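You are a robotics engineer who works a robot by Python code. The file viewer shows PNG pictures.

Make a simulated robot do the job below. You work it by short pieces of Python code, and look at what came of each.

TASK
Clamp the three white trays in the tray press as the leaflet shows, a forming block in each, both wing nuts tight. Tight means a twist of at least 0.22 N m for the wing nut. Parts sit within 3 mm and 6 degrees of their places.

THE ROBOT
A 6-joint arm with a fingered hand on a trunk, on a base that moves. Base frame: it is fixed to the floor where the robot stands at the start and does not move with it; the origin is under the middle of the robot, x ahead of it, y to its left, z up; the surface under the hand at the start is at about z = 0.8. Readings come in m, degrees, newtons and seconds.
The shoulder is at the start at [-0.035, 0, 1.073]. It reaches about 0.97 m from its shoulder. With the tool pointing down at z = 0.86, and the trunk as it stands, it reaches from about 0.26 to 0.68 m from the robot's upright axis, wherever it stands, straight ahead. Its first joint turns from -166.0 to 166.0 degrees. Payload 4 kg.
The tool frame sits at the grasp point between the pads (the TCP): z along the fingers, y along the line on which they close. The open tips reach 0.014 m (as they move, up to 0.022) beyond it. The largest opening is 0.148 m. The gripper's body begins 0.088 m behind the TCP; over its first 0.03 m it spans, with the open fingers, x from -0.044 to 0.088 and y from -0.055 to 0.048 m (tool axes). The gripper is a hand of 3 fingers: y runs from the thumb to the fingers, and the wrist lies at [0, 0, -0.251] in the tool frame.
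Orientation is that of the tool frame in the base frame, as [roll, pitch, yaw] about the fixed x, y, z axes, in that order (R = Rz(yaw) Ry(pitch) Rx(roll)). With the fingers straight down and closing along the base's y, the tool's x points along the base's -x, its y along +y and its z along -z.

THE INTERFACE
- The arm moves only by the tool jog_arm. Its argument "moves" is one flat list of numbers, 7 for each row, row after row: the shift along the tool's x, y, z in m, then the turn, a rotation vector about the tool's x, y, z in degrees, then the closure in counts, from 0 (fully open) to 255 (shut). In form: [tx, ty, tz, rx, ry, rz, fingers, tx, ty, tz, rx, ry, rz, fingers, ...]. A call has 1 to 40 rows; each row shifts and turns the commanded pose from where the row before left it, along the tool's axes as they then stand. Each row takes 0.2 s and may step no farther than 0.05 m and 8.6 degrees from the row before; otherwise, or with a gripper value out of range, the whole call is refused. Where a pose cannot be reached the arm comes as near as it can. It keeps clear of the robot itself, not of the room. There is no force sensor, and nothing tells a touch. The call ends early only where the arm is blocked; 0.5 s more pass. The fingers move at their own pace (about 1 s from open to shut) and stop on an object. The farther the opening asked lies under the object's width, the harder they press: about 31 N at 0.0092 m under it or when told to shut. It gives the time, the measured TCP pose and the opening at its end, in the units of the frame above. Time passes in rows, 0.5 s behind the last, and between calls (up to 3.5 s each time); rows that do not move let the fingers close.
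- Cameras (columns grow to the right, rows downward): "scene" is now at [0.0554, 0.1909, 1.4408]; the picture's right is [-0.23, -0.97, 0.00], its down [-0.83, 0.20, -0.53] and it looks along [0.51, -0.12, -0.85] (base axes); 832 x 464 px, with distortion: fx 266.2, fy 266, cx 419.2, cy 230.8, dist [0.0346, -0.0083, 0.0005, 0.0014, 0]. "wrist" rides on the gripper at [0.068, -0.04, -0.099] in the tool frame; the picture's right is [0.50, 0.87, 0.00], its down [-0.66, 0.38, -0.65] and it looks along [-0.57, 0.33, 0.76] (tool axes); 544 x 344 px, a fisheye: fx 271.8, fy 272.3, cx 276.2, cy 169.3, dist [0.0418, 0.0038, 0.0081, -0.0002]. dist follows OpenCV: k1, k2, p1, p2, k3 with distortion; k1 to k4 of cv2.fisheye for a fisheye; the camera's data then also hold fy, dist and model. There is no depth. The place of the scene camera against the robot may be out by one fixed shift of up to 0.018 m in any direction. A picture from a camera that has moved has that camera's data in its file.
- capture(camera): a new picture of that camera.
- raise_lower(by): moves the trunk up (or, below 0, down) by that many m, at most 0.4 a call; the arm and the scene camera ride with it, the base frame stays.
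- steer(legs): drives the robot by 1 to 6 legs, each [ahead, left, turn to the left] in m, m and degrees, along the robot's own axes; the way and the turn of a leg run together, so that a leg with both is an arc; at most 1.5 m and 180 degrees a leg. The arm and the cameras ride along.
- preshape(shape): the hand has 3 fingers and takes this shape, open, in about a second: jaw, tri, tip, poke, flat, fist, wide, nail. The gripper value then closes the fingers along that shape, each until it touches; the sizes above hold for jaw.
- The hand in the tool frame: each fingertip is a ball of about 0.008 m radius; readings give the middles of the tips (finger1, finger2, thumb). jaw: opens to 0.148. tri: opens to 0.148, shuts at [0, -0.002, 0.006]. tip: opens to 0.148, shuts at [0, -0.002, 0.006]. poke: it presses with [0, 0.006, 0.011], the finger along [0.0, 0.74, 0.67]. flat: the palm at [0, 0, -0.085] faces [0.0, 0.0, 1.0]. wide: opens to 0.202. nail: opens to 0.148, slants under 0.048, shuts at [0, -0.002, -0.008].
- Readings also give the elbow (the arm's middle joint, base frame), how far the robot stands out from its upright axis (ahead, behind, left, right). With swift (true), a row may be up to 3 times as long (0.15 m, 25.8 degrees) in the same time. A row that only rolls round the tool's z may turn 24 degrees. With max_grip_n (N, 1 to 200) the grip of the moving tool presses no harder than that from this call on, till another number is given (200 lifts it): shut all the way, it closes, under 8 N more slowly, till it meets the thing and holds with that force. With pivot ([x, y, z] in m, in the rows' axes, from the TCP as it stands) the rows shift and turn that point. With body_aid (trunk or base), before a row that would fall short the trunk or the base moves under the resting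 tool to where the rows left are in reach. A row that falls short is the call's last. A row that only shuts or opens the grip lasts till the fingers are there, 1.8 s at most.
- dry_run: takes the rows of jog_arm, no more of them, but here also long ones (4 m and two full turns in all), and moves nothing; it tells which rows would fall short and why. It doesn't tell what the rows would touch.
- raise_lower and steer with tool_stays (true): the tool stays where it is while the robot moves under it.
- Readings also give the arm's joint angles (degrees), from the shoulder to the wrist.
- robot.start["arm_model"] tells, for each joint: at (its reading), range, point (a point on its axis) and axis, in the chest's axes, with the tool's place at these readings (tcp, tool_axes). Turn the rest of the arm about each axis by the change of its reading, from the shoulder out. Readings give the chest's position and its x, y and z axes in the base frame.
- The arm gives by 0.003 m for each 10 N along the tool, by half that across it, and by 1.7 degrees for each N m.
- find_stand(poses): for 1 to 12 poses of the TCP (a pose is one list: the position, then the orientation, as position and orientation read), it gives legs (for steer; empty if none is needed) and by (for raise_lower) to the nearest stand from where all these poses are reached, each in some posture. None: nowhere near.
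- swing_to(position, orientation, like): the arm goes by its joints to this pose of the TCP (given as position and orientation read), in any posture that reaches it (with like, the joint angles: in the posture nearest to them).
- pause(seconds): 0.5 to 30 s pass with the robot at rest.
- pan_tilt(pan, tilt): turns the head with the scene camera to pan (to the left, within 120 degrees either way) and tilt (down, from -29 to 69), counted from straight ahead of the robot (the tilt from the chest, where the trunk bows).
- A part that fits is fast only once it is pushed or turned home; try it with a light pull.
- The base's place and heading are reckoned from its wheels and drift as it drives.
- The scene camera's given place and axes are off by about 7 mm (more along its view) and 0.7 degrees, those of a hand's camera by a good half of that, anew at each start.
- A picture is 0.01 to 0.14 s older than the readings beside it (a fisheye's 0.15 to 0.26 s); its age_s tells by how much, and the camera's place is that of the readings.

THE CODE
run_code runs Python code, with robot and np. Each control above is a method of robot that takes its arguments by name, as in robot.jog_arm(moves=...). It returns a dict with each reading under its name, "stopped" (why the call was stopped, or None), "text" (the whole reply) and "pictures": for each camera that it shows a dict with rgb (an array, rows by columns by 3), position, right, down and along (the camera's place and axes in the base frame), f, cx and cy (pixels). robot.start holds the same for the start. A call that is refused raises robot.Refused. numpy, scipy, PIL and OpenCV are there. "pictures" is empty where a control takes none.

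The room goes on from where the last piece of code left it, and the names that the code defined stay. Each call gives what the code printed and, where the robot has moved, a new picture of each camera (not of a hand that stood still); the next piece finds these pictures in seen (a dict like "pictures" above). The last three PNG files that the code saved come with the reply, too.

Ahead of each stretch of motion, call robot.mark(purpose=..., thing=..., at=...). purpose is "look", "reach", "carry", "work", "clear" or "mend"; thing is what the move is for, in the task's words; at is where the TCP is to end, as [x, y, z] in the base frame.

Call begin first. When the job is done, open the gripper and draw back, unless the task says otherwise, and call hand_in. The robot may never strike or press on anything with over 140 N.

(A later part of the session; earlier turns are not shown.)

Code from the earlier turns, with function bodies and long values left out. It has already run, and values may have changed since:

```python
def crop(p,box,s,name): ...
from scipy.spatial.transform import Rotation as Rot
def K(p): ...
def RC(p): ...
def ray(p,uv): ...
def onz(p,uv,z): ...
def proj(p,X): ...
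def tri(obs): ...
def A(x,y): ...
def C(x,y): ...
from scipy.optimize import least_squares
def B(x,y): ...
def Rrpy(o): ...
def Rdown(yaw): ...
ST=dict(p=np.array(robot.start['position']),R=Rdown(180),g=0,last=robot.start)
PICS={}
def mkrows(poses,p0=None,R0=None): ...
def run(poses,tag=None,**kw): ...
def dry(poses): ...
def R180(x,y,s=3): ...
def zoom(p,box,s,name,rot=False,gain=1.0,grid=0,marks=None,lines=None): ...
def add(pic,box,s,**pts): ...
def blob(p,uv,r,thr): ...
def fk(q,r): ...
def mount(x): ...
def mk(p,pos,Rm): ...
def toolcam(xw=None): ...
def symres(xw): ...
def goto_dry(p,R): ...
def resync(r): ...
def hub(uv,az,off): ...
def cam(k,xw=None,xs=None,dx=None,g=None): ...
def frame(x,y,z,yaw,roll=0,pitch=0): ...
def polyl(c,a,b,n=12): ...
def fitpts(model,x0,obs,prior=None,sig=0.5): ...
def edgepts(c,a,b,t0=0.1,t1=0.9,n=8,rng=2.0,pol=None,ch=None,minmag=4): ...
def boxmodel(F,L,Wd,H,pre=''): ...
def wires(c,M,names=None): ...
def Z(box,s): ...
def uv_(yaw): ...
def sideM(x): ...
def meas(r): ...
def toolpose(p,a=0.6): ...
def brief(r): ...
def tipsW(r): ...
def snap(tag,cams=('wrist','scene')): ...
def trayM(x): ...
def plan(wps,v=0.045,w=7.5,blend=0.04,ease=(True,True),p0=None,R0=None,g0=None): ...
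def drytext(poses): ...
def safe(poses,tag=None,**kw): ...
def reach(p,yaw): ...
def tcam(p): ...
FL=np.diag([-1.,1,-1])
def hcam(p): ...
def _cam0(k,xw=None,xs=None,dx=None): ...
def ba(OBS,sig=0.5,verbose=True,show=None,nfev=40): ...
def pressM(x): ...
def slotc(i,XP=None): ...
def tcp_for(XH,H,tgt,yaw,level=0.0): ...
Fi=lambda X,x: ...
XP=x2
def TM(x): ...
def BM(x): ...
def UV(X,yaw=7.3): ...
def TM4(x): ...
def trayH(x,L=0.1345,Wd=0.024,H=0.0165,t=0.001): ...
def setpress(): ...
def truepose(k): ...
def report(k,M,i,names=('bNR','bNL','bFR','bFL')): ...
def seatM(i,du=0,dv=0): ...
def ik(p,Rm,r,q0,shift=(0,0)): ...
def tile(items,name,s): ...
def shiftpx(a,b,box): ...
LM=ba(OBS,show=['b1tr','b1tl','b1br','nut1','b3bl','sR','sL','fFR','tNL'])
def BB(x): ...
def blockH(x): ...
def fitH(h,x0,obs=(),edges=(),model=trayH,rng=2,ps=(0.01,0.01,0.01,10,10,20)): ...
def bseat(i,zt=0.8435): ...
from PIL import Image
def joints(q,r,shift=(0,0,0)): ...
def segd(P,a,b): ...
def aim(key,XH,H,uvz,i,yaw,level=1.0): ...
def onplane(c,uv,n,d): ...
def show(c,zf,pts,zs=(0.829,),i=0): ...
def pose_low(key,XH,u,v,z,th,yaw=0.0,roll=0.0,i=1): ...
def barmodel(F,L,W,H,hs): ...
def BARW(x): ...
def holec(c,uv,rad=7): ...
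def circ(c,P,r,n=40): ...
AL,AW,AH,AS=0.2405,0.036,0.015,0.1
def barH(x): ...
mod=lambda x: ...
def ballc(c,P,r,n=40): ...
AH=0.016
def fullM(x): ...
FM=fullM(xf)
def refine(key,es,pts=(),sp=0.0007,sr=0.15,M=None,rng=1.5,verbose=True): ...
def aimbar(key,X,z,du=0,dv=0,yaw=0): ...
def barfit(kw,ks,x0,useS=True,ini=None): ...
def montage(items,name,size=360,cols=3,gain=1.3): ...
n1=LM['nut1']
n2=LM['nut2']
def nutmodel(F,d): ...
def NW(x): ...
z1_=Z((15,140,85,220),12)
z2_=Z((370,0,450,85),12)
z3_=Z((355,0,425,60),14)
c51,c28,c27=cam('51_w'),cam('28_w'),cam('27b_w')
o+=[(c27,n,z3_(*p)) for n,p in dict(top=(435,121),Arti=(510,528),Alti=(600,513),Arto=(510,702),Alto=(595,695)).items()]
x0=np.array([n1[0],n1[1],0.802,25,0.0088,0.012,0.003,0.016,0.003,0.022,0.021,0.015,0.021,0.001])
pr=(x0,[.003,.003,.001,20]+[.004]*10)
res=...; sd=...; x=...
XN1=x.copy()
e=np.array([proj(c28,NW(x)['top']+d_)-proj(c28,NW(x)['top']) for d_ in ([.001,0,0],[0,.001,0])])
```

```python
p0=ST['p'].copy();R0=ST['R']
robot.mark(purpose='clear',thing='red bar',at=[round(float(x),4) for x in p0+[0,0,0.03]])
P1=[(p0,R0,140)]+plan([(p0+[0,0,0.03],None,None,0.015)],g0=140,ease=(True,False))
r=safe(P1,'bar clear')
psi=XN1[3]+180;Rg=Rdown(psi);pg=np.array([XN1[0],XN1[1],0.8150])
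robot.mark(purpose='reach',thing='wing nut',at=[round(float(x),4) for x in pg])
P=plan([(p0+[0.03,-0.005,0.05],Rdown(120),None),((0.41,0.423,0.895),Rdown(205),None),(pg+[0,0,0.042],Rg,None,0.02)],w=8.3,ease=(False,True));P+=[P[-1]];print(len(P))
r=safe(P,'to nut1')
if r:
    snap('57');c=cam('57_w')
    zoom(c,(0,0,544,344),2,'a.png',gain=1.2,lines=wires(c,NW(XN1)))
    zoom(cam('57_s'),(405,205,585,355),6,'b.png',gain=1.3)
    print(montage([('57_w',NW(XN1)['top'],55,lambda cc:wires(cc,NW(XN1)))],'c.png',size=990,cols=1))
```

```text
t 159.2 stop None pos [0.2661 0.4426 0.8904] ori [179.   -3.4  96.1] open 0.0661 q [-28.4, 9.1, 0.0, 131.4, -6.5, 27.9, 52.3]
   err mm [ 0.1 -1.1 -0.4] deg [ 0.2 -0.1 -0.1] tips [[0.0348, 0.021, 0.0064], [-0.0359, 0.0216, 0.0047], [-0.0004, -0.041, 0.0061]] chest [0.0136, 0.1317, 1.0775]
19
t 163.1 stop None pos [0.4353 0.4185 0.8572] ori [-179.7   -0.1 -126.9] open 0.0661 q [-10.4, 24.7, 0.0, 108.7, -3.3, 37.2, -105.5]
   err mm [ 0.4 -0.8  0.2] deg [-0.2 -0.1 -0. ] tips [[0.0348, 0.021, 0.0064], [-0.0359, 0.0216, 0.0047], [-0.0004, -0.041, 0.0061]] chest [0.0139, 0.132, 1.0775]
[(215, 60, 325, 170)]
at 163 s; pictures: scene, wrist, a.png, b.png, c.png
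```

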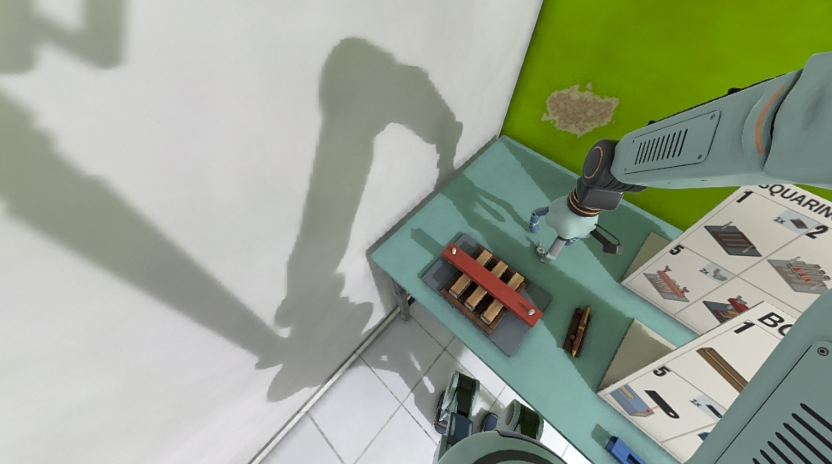

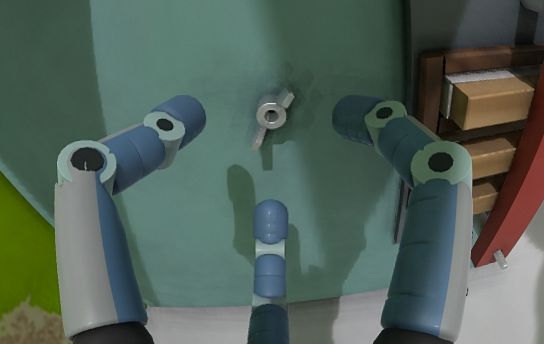

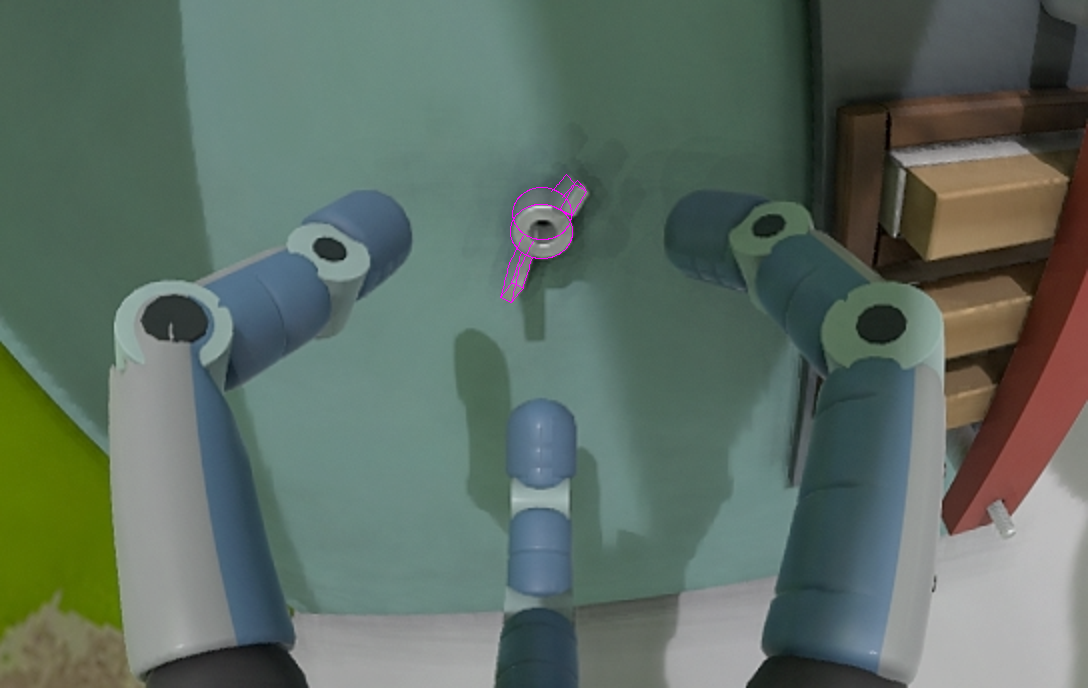

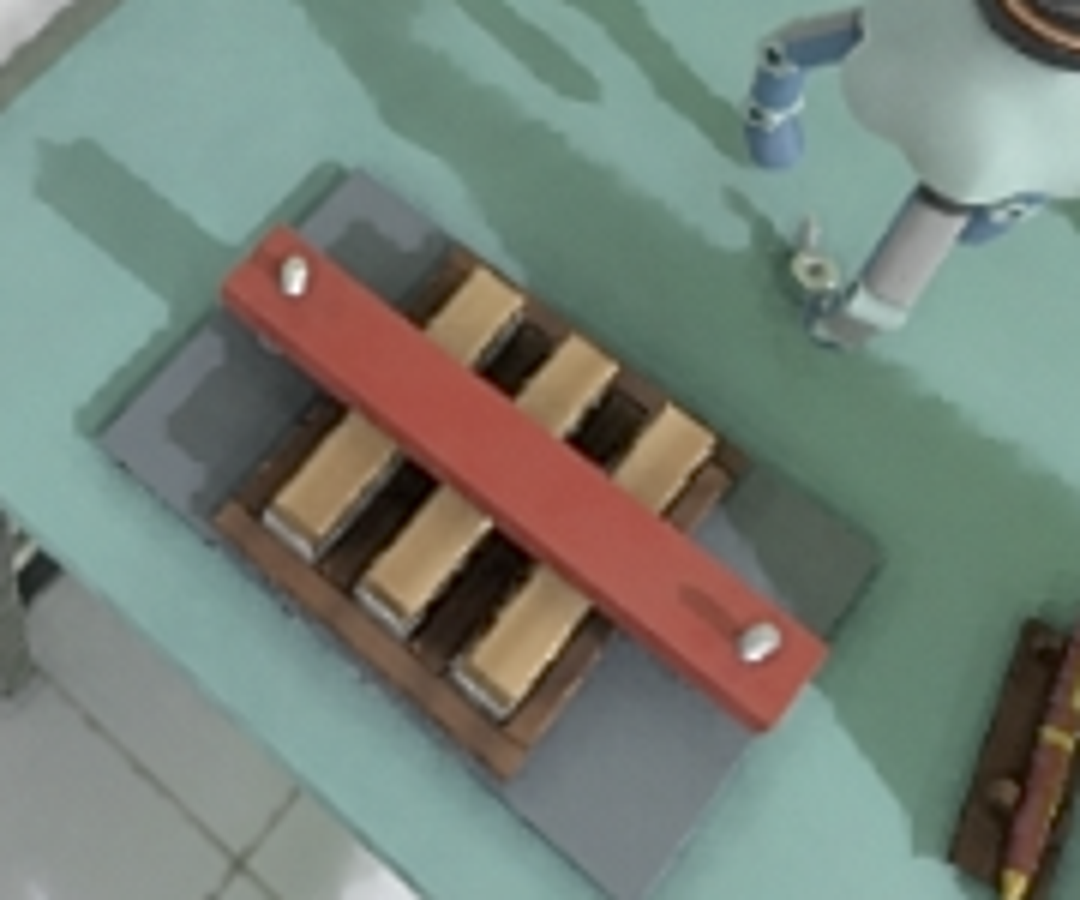

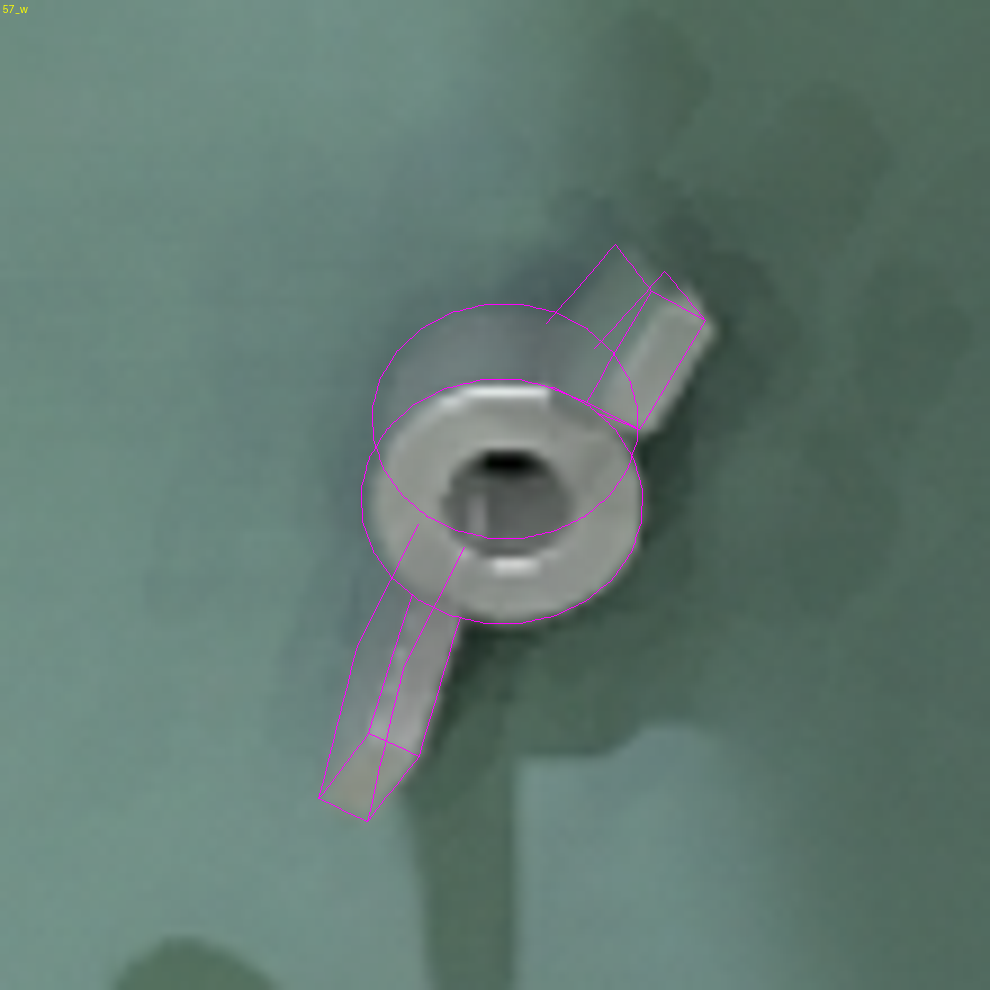

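```python
tp,tR=truepose('57_w');off=tp-ST['p'];Rg=Rdown(psi-0.8)
pg=np.array([XN1[0],XN1[1],0.8146])-off*[1,1,0]+0.0003*Rg.apply([0.5,0.87,0])
P=plan([(pg+[0,0,0.01],Rg,None,0.018),(pg,Rg,None,0.008)],ease=(False,True),blend=0.002);P+=[P[-1]]
r=safe(P,'nut1 down');snap('58',('wrist',))
r=safe([(pg,Rg,255),(pg,Rg,255),(pg,Rg,255)],'nut1 grip',max_grip_n=6);snap('59',('wrist',))
zoom(PICS['58_w'],(215,90,325,200),9,'a.png',gain=1.2,grid=10)
zoom(PICS['59_w'],(215,90,325,200),9,'b.png',gain=1.2,grid=10)
```

```text
t 164.4 stop None pos [0.4339 0.4186 0.8156] ori [-179.9   -0.2 -127.4] open 0.0661 q [-10.4, 29.5, 0.0, 109.1, -3.7, 32.0, -104.4]
   err mm [-0.4 -1.2  1. ] deg [-0.2 -0.   0.2] tips [[0.0348, 0.021, 0.0064], [-0.0359, 0.0216, 0.0047], [-0.0004, -0.041, 0.0061]] chest [0.0137, 0.1319, 1.0775]
t 166.7 stop None pos [0.434  0.4188 0.8155] ori [-179.8   -0.1 -127.4] open 0.0169 q [-10.5, 29.5, 0.0, 109.1, -3.9, 31.9, -104.2]
   err mm [-0.3 -1.   0.9] deg [-0.2 -0.1  0.3] tips [[0.0135, 0.0101, 0.0049], [-0.0151, 0.0098, 0.0039], [0.0003, -0.0135, 0.0066]] chest [0.0138, 0.1319, 1.0775]
at 167 s; pictures: scene, wrist, a.png, b.png
```

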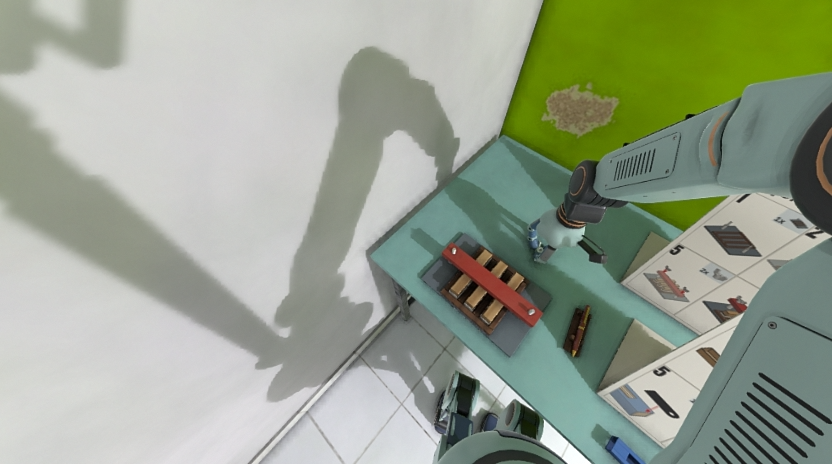

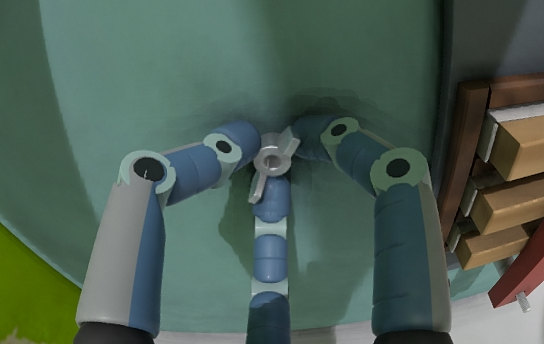

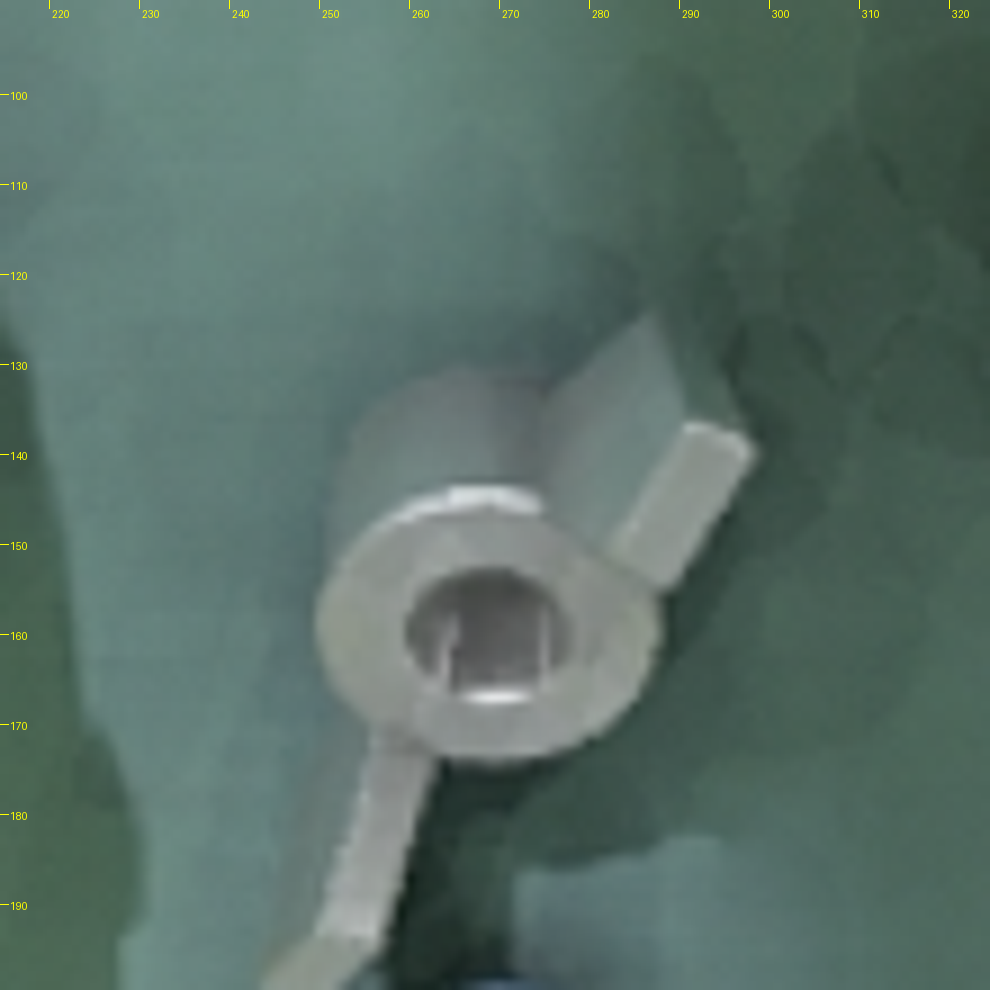

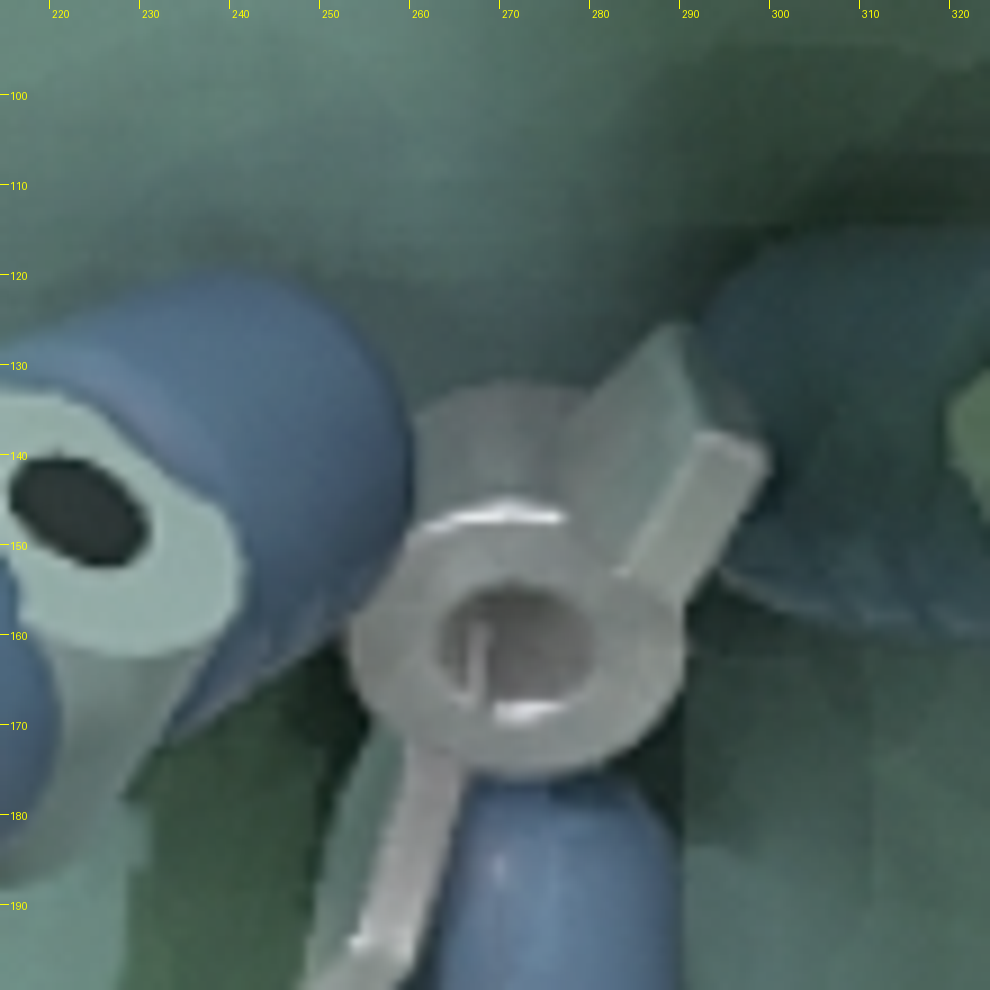

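```python
zoom(PICS['58_w'],(225,160,295,215),12,'a.png',gain=1.2,grid=10)
zoom(PICS['59_w'],(225,160,295,215),12,'b.png',gain=1.2,grid=10)
```

```text
at 167 s; pictures: a.png, b.png
```

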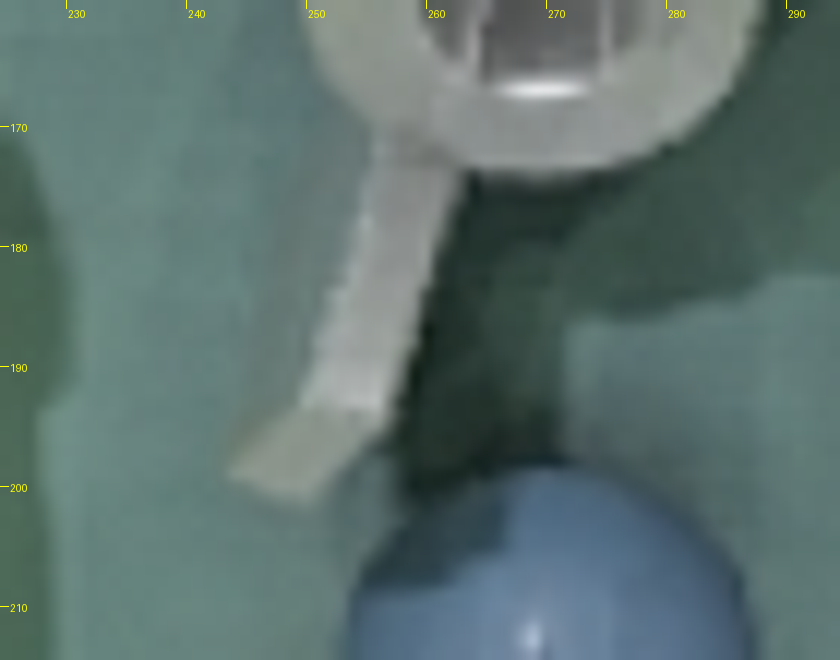

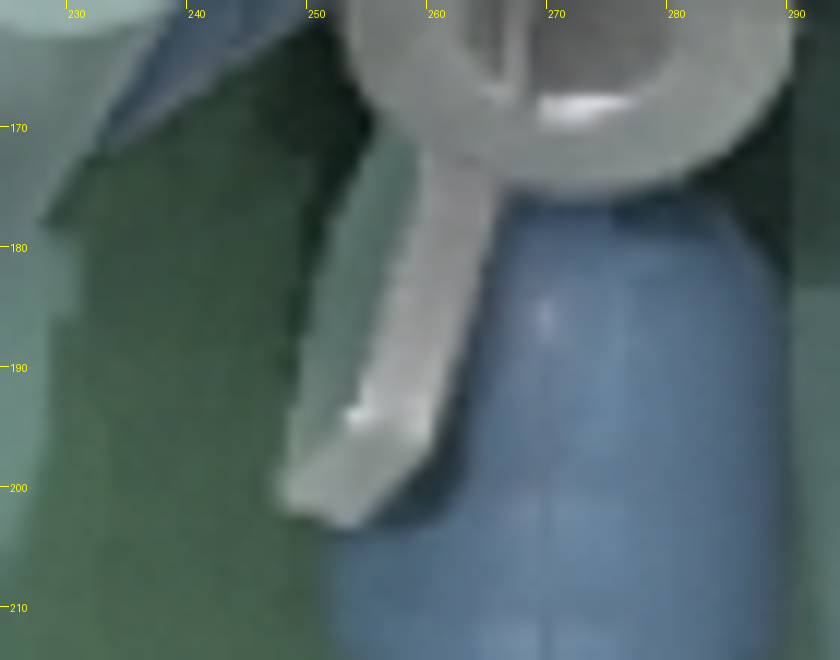

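```python
za8=Z((215,90,325,200),9);zb8=Z((225,160,295,215),12)
c58=cam('58_w')
o58=[(n,za8(*p)) for n,p in dict(Brto=(686,420),Blto=(760,447),Brti=(606,550),Blti=(668,592),Brlo=(652,310),Brrb=(552,388),top=(490,624)).items()]+[(n,zb8(*p)) for n,p in dict(Arti=(300,405),Alti=(388,425),Arto=(226,473),Alto=(305,503),Arrt=(378,125),Alrt=(468,175)).items()]
views={'58_w':o58,'51_w':[(n,u) for cc,n,u in o if cc is c51],'28_w':[(n,u) for cc,n,u in o if cc is c28],'57_w':[]}
CT=[f'ct{a}' for a in range(0,360,15) if 20<a%180<160]
NE={'58_w':CT+[f'cb{a}' for a in (210,225,240,255,270,285)]+['Brtoti','Bltoti','Btox','Brloto','Brrblo','Artirt','Altirt','Altoti','Artoti','Atox'],'57_w':CT+[f'cb{a}' for a in (210,225,240,255,270)]+['Brtoti','Bltoti','Btox','Artirt','Altirt','Altoti','Atox'],'28_w':CT+['Altirt','Artirt','Altoti','Artoti','Atox'],'51_w':CT+[f'cb{a}' for a in (255,270,285,300,315)]+['Arloto','Arrblo','Altoti','Altirt','Bltirt','Bltoti']}
ks=list(views);cams_={k:cam(k) for k in ks}
y=np.r_[XN1,np.zeros(3*len(ks))];y[4]=0.0089;y[6]=0.0034
def MM(y,j): x=y[:14].copy();x[:3]+=y[14+3*j:17+3*j];return NW(x)
for it in range(4):
    ob={}
    for j,k in enumerate(ks):
        M=MM(y,j);ob[k]=list(views[k])
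        if it>0:
            for n in NE[k]: ob[k]+=[(n,u) for u in (edgepts(cams_[k],*M[n],t0=.5,t1=.5,n=1,rng=1.5) if n[0]=='c' or n.endswith('x') else edgepts(cams_[k],*M[n],t0=.3,t1=.7,n=2,rng=1.5))]
    def f(y):
        res=[]
        for j,k in enumerate(ks):
            M=MM(y,j);cc=cams_[k];o_=np.array(cc['position'])
            for n,u in ob[k]:
                m=np.array(M[n])
                if m.ndim==1: res+=list((proj(cc,m)-np.array(u))/0.7)
                else: nn=np.cross(m[0]-o_,m[1]-o_);res.append(float(ray(cc,u)[0]@nn/np.linalg.norm(nn))*cc['f']/0.35)
        return np.r_[res,y[14:]/0.0008,(y[2]-0.802)/0.001]
    s=least_squares(f,y,loss='soft_l1',x_scale='jac');y=s.x
print(y[:4],y[4:14]*1000,y[14:]*1000,np.sqrt((s.fun**2).mean()))
ND=y[4:14].copy()
def nutH(x): return nutmodel(frame(*x[:6]),ND)
NEH=[f'ct{a}' for a in (30,45,60,75,90,105,120,210,225,240,255,315,330)]+[f'cb{a}' for a in (210,225,240)]+['Brtoti','Bltoti','Btox','Brloto','Brrblo','Artirt','Altirt','Altoti','Artoti','Atox']
def nutfit(key,x0,obs=(),ps=(0.003,0.003,0.003,10,8,8),edges=NEH,its=4,name=None,rng=1.5):
    h=hcam(PICS[key]);pr=(np.array(x0,float),list(ps));x=np.array(x0,float);obs=[(h,n,u) for n,u in obs]
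    if len(obs): x,sd,res=fitpts(nutH,x,obs,prior=pr,sig=0.8)
    for it in range(its):
        M=nutH(x);ob=list(obs)
        for n in edges: ob+=[(h,n,u) for u in (edgepts(h,*M[n],t0=.5,t1=.5,n=1,rng=rng) if n[0]=='c' or n.endswith('x') else edgepts(h,*M[n],t0=.3,t1=.7,n=2,rng=rng))]
        x,sd,res=fitpts(nutH,x,ob,prior=pr,sig=0.4)
    print(key,'nut',np.round(x[:3]*1000,2),np.round(x[3:],1),'sd',np.round(sd[:3]*1000,2),np.round(sd[3:],1),'rms',np.sqrt((res[:-6]**2).mean()).round(2),len(res)-6)
    if name: zoom(h,(225,105,320,215),9,name,gain=1.2,lines=wires(h,nutH(x),[n for n in nutH(x) if n[:2]=='ct' or n in edges]))
    return x
N58=nutfit('58_w',[0,0,-0.0135,0,0,0],o58,name='a.png')
N59=nutfit('59_w',N58,[('top',za8(518,641)),('Brto',za8(700,430)),('Blto',za8(772,458)),('Arto',zb8(274,497)),('Alto',zb8(352,530))],name='b.png')
```

```text
[ 0.4343  0.4196  0.8023 51.7519] [ 9.0025 11.5487  3.7186 18.7726  7.2816 21.7614 20.3716 14.0461 22.246
  2.32  ] [-0.6356 -0.235   0.3558 -0.1263 -0.5325 -0.1361  0.4691  0.6423  0.3315
  0.2263  0.1717 -0.3434] 0.7365305605533212
58_w nut [ -0.29   0.53 -12.22] [-0.8  0.7  0.1] sd [0.36 0.16 0.4 ] [0.2 0.4 0.4] rms 0.36 60
59_w nut [ -0.07   2.46 -12.17] [ 1.3  1.6 -0. ] sd [0.4  0.18 0.46] [0.2 0.4 0.4] rms 0.32 44
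at 167 s; pictures: a.png, b.png
```

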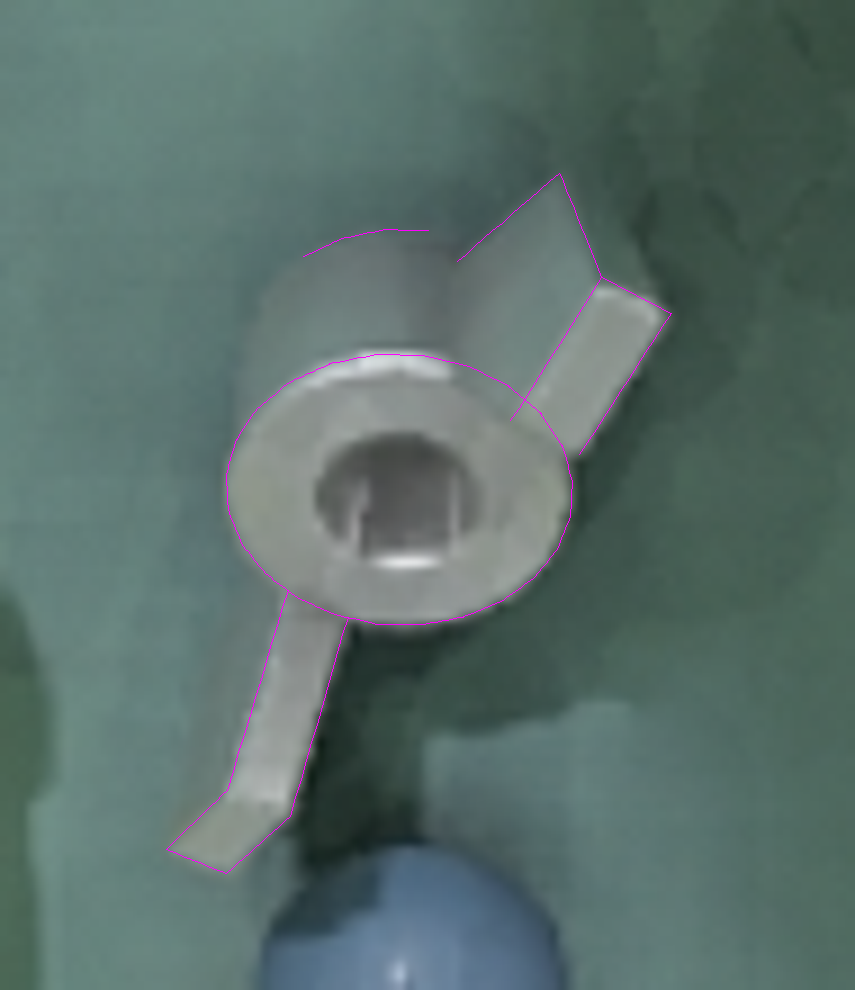

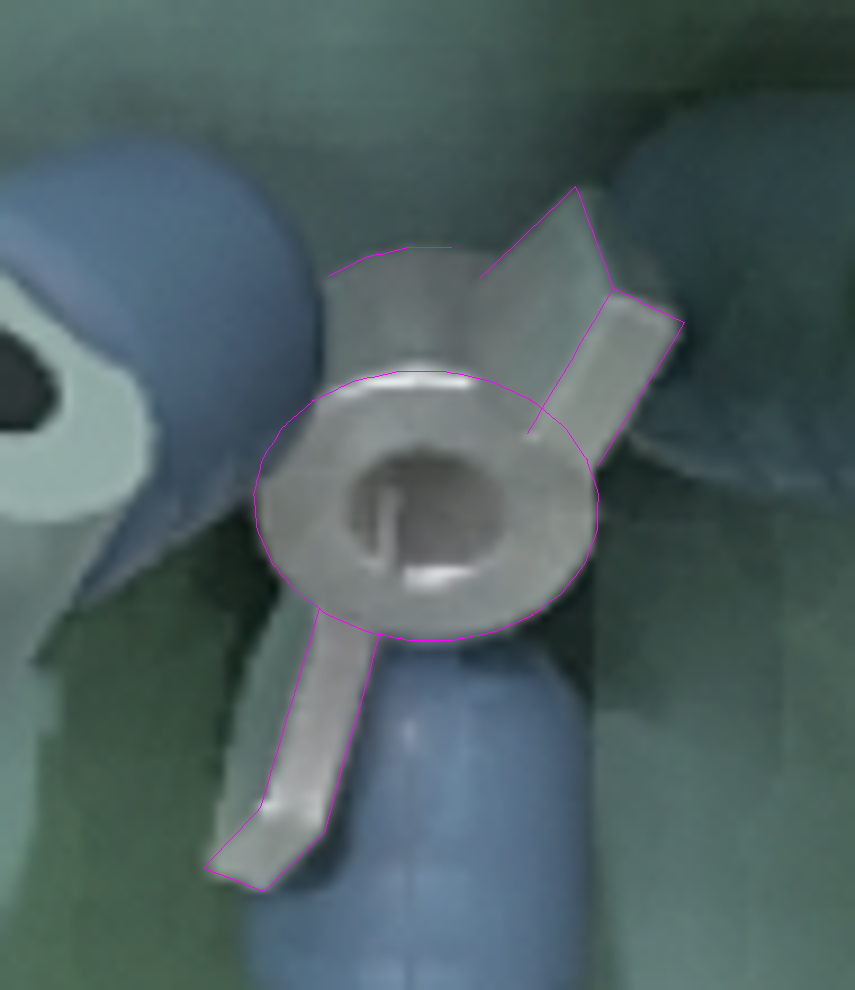

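```python
def nutpose(N,stud,z,psi,level=1.0):
    Ro=Rot.from_euler('xyz',[N[4]*level,N[5]*level,0],degrees=True);Rh=Rot.from_euler('z',psi+180,degrees=True)*Ro.inv()
    return np.r_[stud[:2],z]-Rh.apply(N[:3]),Rh*Rot.from_matrix(FL)
SL=FM['sL'];SR=FM['sR'];print(SL,SR)
ph,Rh=nutpose(N59,SL,SL[2]+0.018,316,0)
robot.mark(purpose='carry',thing='wing nut',at=[round(float(x),4) for x in ph-[0,0,0.02]])
p0=ST['p'].copy()
P=plan([(p0+[0,0,0.016],None,None,0.008),(p0+[-0.01,0.008,0.07],Rdown(250),None,0.03),(ph+[0.04,-0.025,0.022],Rdown(305),None,0.04),(ph+[0,0,0.008],Rh,None,0.025),(ph,Rh,None,0.008)],w=8,blend=0.025);P+=[P[-1]];print(len(P))
r=safe(P,'carry nut1')
if r:
    snap('60');N60=nutfit('60_w',N59,name='a.png',rng=2.5)
    c=cam('60_w')
    BS=barmodel(frame(*((SL+SR)/2)[:2],0.861,XP[2]+90),AL,AW,AH,AS)
    zoom(c,(100,0,470,290),3,'b.png',gain=1.2,lines=wires(c,BS,['tR','tL','tF'])+[circ(c,SL,0.004),circ(c,np.r_[SL[:2],0.861],0.004)]+wires(c,FM,['pL','pN','pF','oL','BLtL','BLtR']))
```

```text
[0.2459 0.5434 0.8763] [0.2695 0.3451 0.8763]
17
t 170.4 stop None pos [0.2483 0.5444 0.9066] ori [179.8   0.1 -43.8] open 0.0167 q [-39.4, 18.1, 0.0, 113.5, -9.1, 41.4, -155.5]
   err mm [ 0.7 -0.8  0.1] deg [-0.   0.2  0.2] tips [[0.0141, 0.0089, 0.0045], [-0.0154, 0.0099, 0.0044], [0.0003, -0.0135, 0.0066]] chest [0.0138, 0.132, 1.0775]
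60_w nut [  0.4    1.97 -11.92] [2.2 2.1 0.8] sd [0.45 0.22 0.54] [0.3 0.5 0.5] rms 0.37 33
at 170 s; pictures: scene, wrist, a.png, b.png
```

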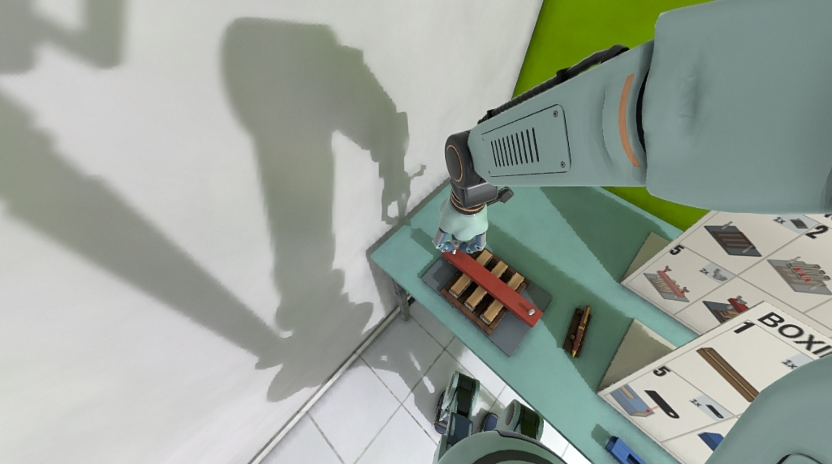

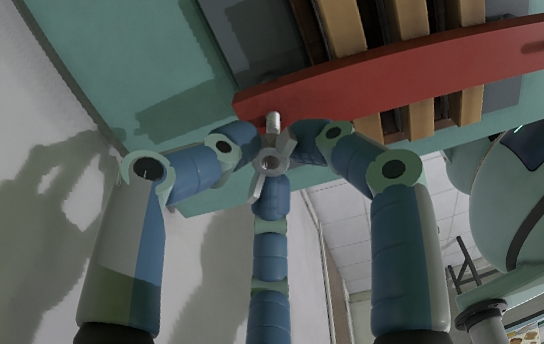

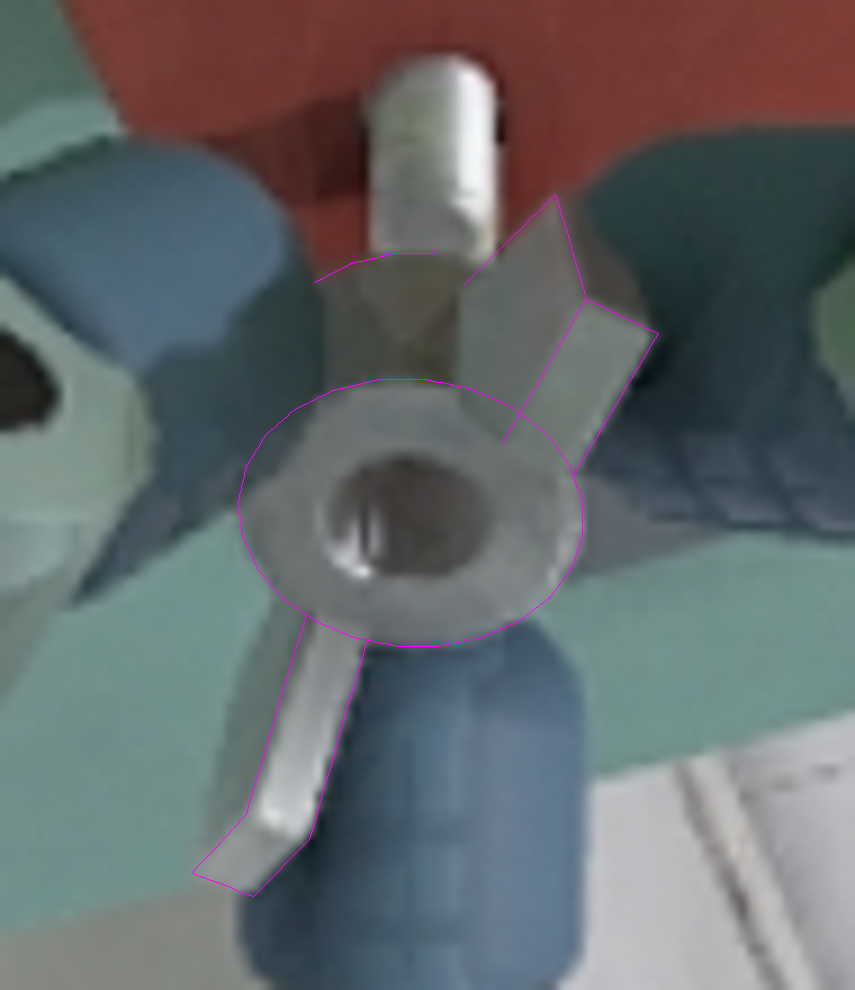

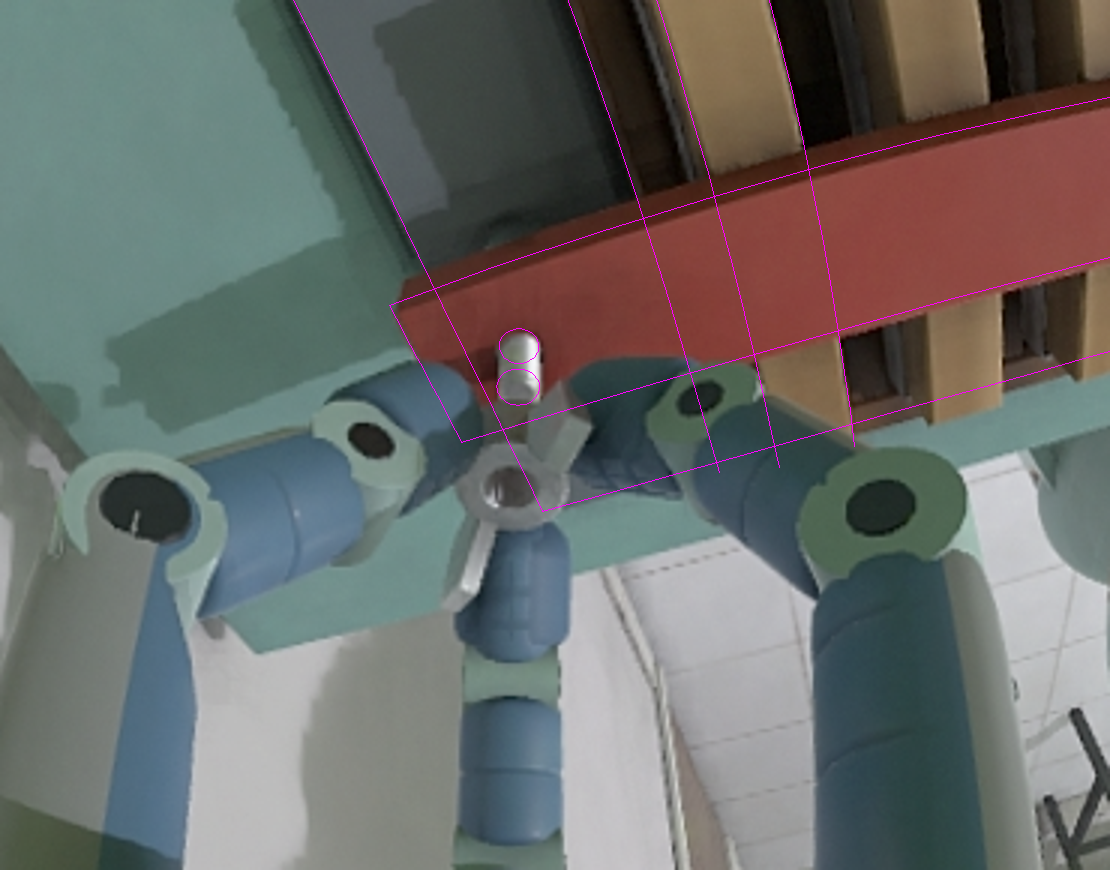

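```python
def studsil(M,c,sn,z0=0.8625,z1=0.8745,r=0.004):
    C=FM['s'+sn];d=np.array(c['position'])-C;d[2]=0;d/=np.linalg.norm(d);t=np.array([-d[1],d[0],0])
    for nm,s_ in (('a',1),('b',-1)): M['sil'+sn+nm]=(np.r_[(C+s_*r*t)[:2],z0],np.r_[(C+s_*r*t)[:2],z1])
    return M
M60=studsil(dict(FM),cam('60_w'),'L')
E60=[('pL',.7,.97),('oL',.72,.97),('BLtR',.72,.97),('BMtR',.72,.97),('BRtR',.72,.97),('BMtR',.03,.2),('BRtR',.03,.2),('BMtN',.2,.8),('BRtN',.2,.8),('silLa',.05,.95),('silLb',.05,.95),('pR',.05,.25),('pN',.02,.2)]
refine('60_w',E60,M=M60,rng=2)
c=cam('60_w')
def nutrep(key,N,S):
    tp,tR=truepose(key);RH=tR*Rot.from_matrix(FL);Ro=Rot.from_euler('xyz',[N[4],N[5],N[3]],degrees=True)
    b=tp+RH.apply(N[:3]);ax=(RH*Ro).apply([0,0,1]);w=(RH*Ro).apply([1,0,0])
    print('nut bottom - stud top mm',np.round((b-S)*1000,2),'axis tilt deg',np.round(np.degrees(ax[:2]),1),'wing az',np.degrees(np.arctan2(w[1],w[0])).round(1),'TCP-stud',np.round((tp-S)*1000,2),'true-cmd',np.round((tp-PICS[key]['cmd'][0])*1000,2));return b-S
N60c=nutfit('60_w',np.r_[N60[:2],-0.0122,N60[3:]],ps=(0.003,0.003,0.0002,10,8,8))
nutrep('60_w',N60c,SL)
zoom(c,(250,100,300,145),20,'a.png',gain=1.2,lines=[circ(c,SL,0.0035),circ(c,np.r_[SL[:2],0.861],0.004)]+wires(c,M60,['silLa','silLb']))
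zoom(c,(190,0,544,160),3.2,'b.png',gain=1.2,lines=wires(c,M60,[e[0] for e in E60]))
```

```text
60_w dx [ 0.9  -0.12  0.01] [-0.03 -0.1   0.01] rms 0.22400000000000003 {'pL': -0.1, 'oL': 0.0, 'BLtR': 0.1, 'BMtR': -0.1, 'BRtR': -0.1, 'BMtN': -0.1, 'BRtN': 0.2, 'silLa': -0.0, 'silLb': -0.0, 'pR': 0.2, 'pN': -0.6}
60_w nut [  0.59   2.06 -12.17] [2.1 2.  0.7] sd [0.2  0.14 0.19] [0.3 0.4 0.4] rms 0.35 33
nut bottom - stud top mm [ 1.12  0.12 18.06] axis tilt deg [0.9 2. ] wing az 138.3 TCP-stud [ 2.99  1.2  30.22] true-cmd [ 1.34 -0.61  0.05]
at 170 s; pictures: a.png, b.png
```

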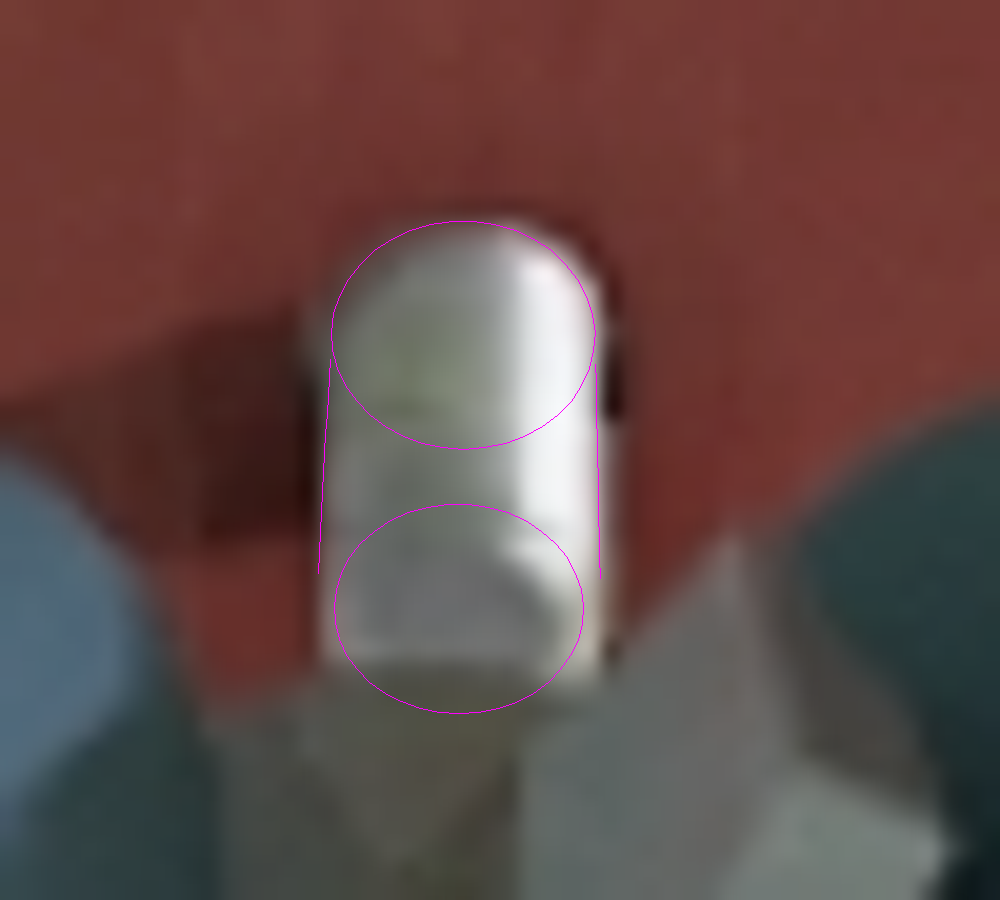

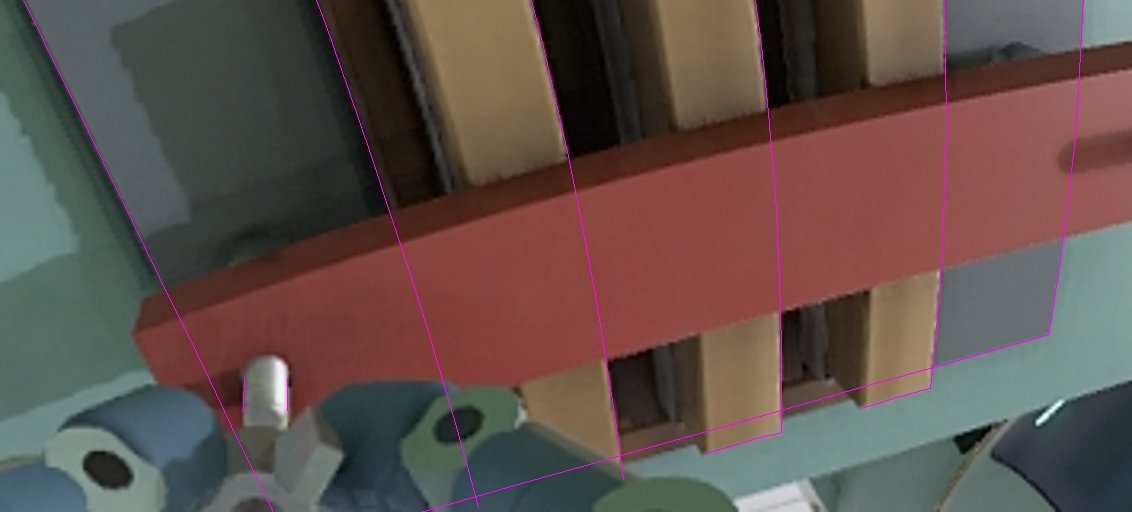

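```python
p0=ST['p'].copy();R0=ST['R']
pa=p0+[-0.0011,-0.0001,-0.014];pb=pa+[0,0,-0.007]
P=plan([(pa+[0,0,0.006],None,None,0.007),(pa,None,None,0.005),(pb,None,None,0.0022)],ease=(False,True),blend=0.0005);P+=[P[-1]];print(len(P))
r=safe(P,'nut1 on');snap('61')
M61=studsil(dict(FM),cam('61_w'),'L',0.8625,0.867)
E61=[e for e in E60 if not e[0].startswith('sil')]
refine('61_w',E61,M=M61,rng=2)
N61=nutfit('61_w',N60c,name='a.png',rng=3,its=6)
nutrep('61_w',N61,SL)
c=cam('61_w');zoom(c,(190,0,544,200),3.2,'b.png',gain=1.2,lines=wires(c,M61,[e[0] for e in E61]))
```

```text
8
t 172.1 stop None pos [0.2468 0.5435 0.8847] ori [179.9   0.1 -43.9] open 0.0167 q [-39.2, 20.3, 0.0, 114.4, -9.7, 38.3, -154.9]
   err mm [ 0.3 -1.6 -0.8] deg [-0.   0.2  0.1] tips [[0.0141, 0.0089, 0.0045], [-0.0154, 0.0099, 0.0044], [0.0003, -0.0135, 0.0066]] chest [0.0138, 0.1319, 1.0775]
61_w dx [0.36 0.21 1.01] [-0.02 -0.07  0.02] rms 0.15200000000000002 {'pL': 0.0, 'oL': 0.1, 'BLtR': 0.1, 'BMtR': -0.1, 'BRtR': -0.1, 'BMtN': -0.1, 'BRtN': 0.1, 'pR': 0.3, 'pN': -0.1}
61_w nut [  0.03   1.7  -11.45] [2.2 1.9 1. ] sd [0.59 0.3  0.67] [0.3 0.5 0.6] rms 0.57 32
nut bottom - stud top mm [-0.11 -0.26 -1.73] axis tilt deg [0.6 2.1] wing az 138.3 TCP-stud [1.11 0.95 9.71] true-cmd [ 0.55 -0.77  0.54]
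at 172 s; pictures: scene, wrist, a.png, b.png
```

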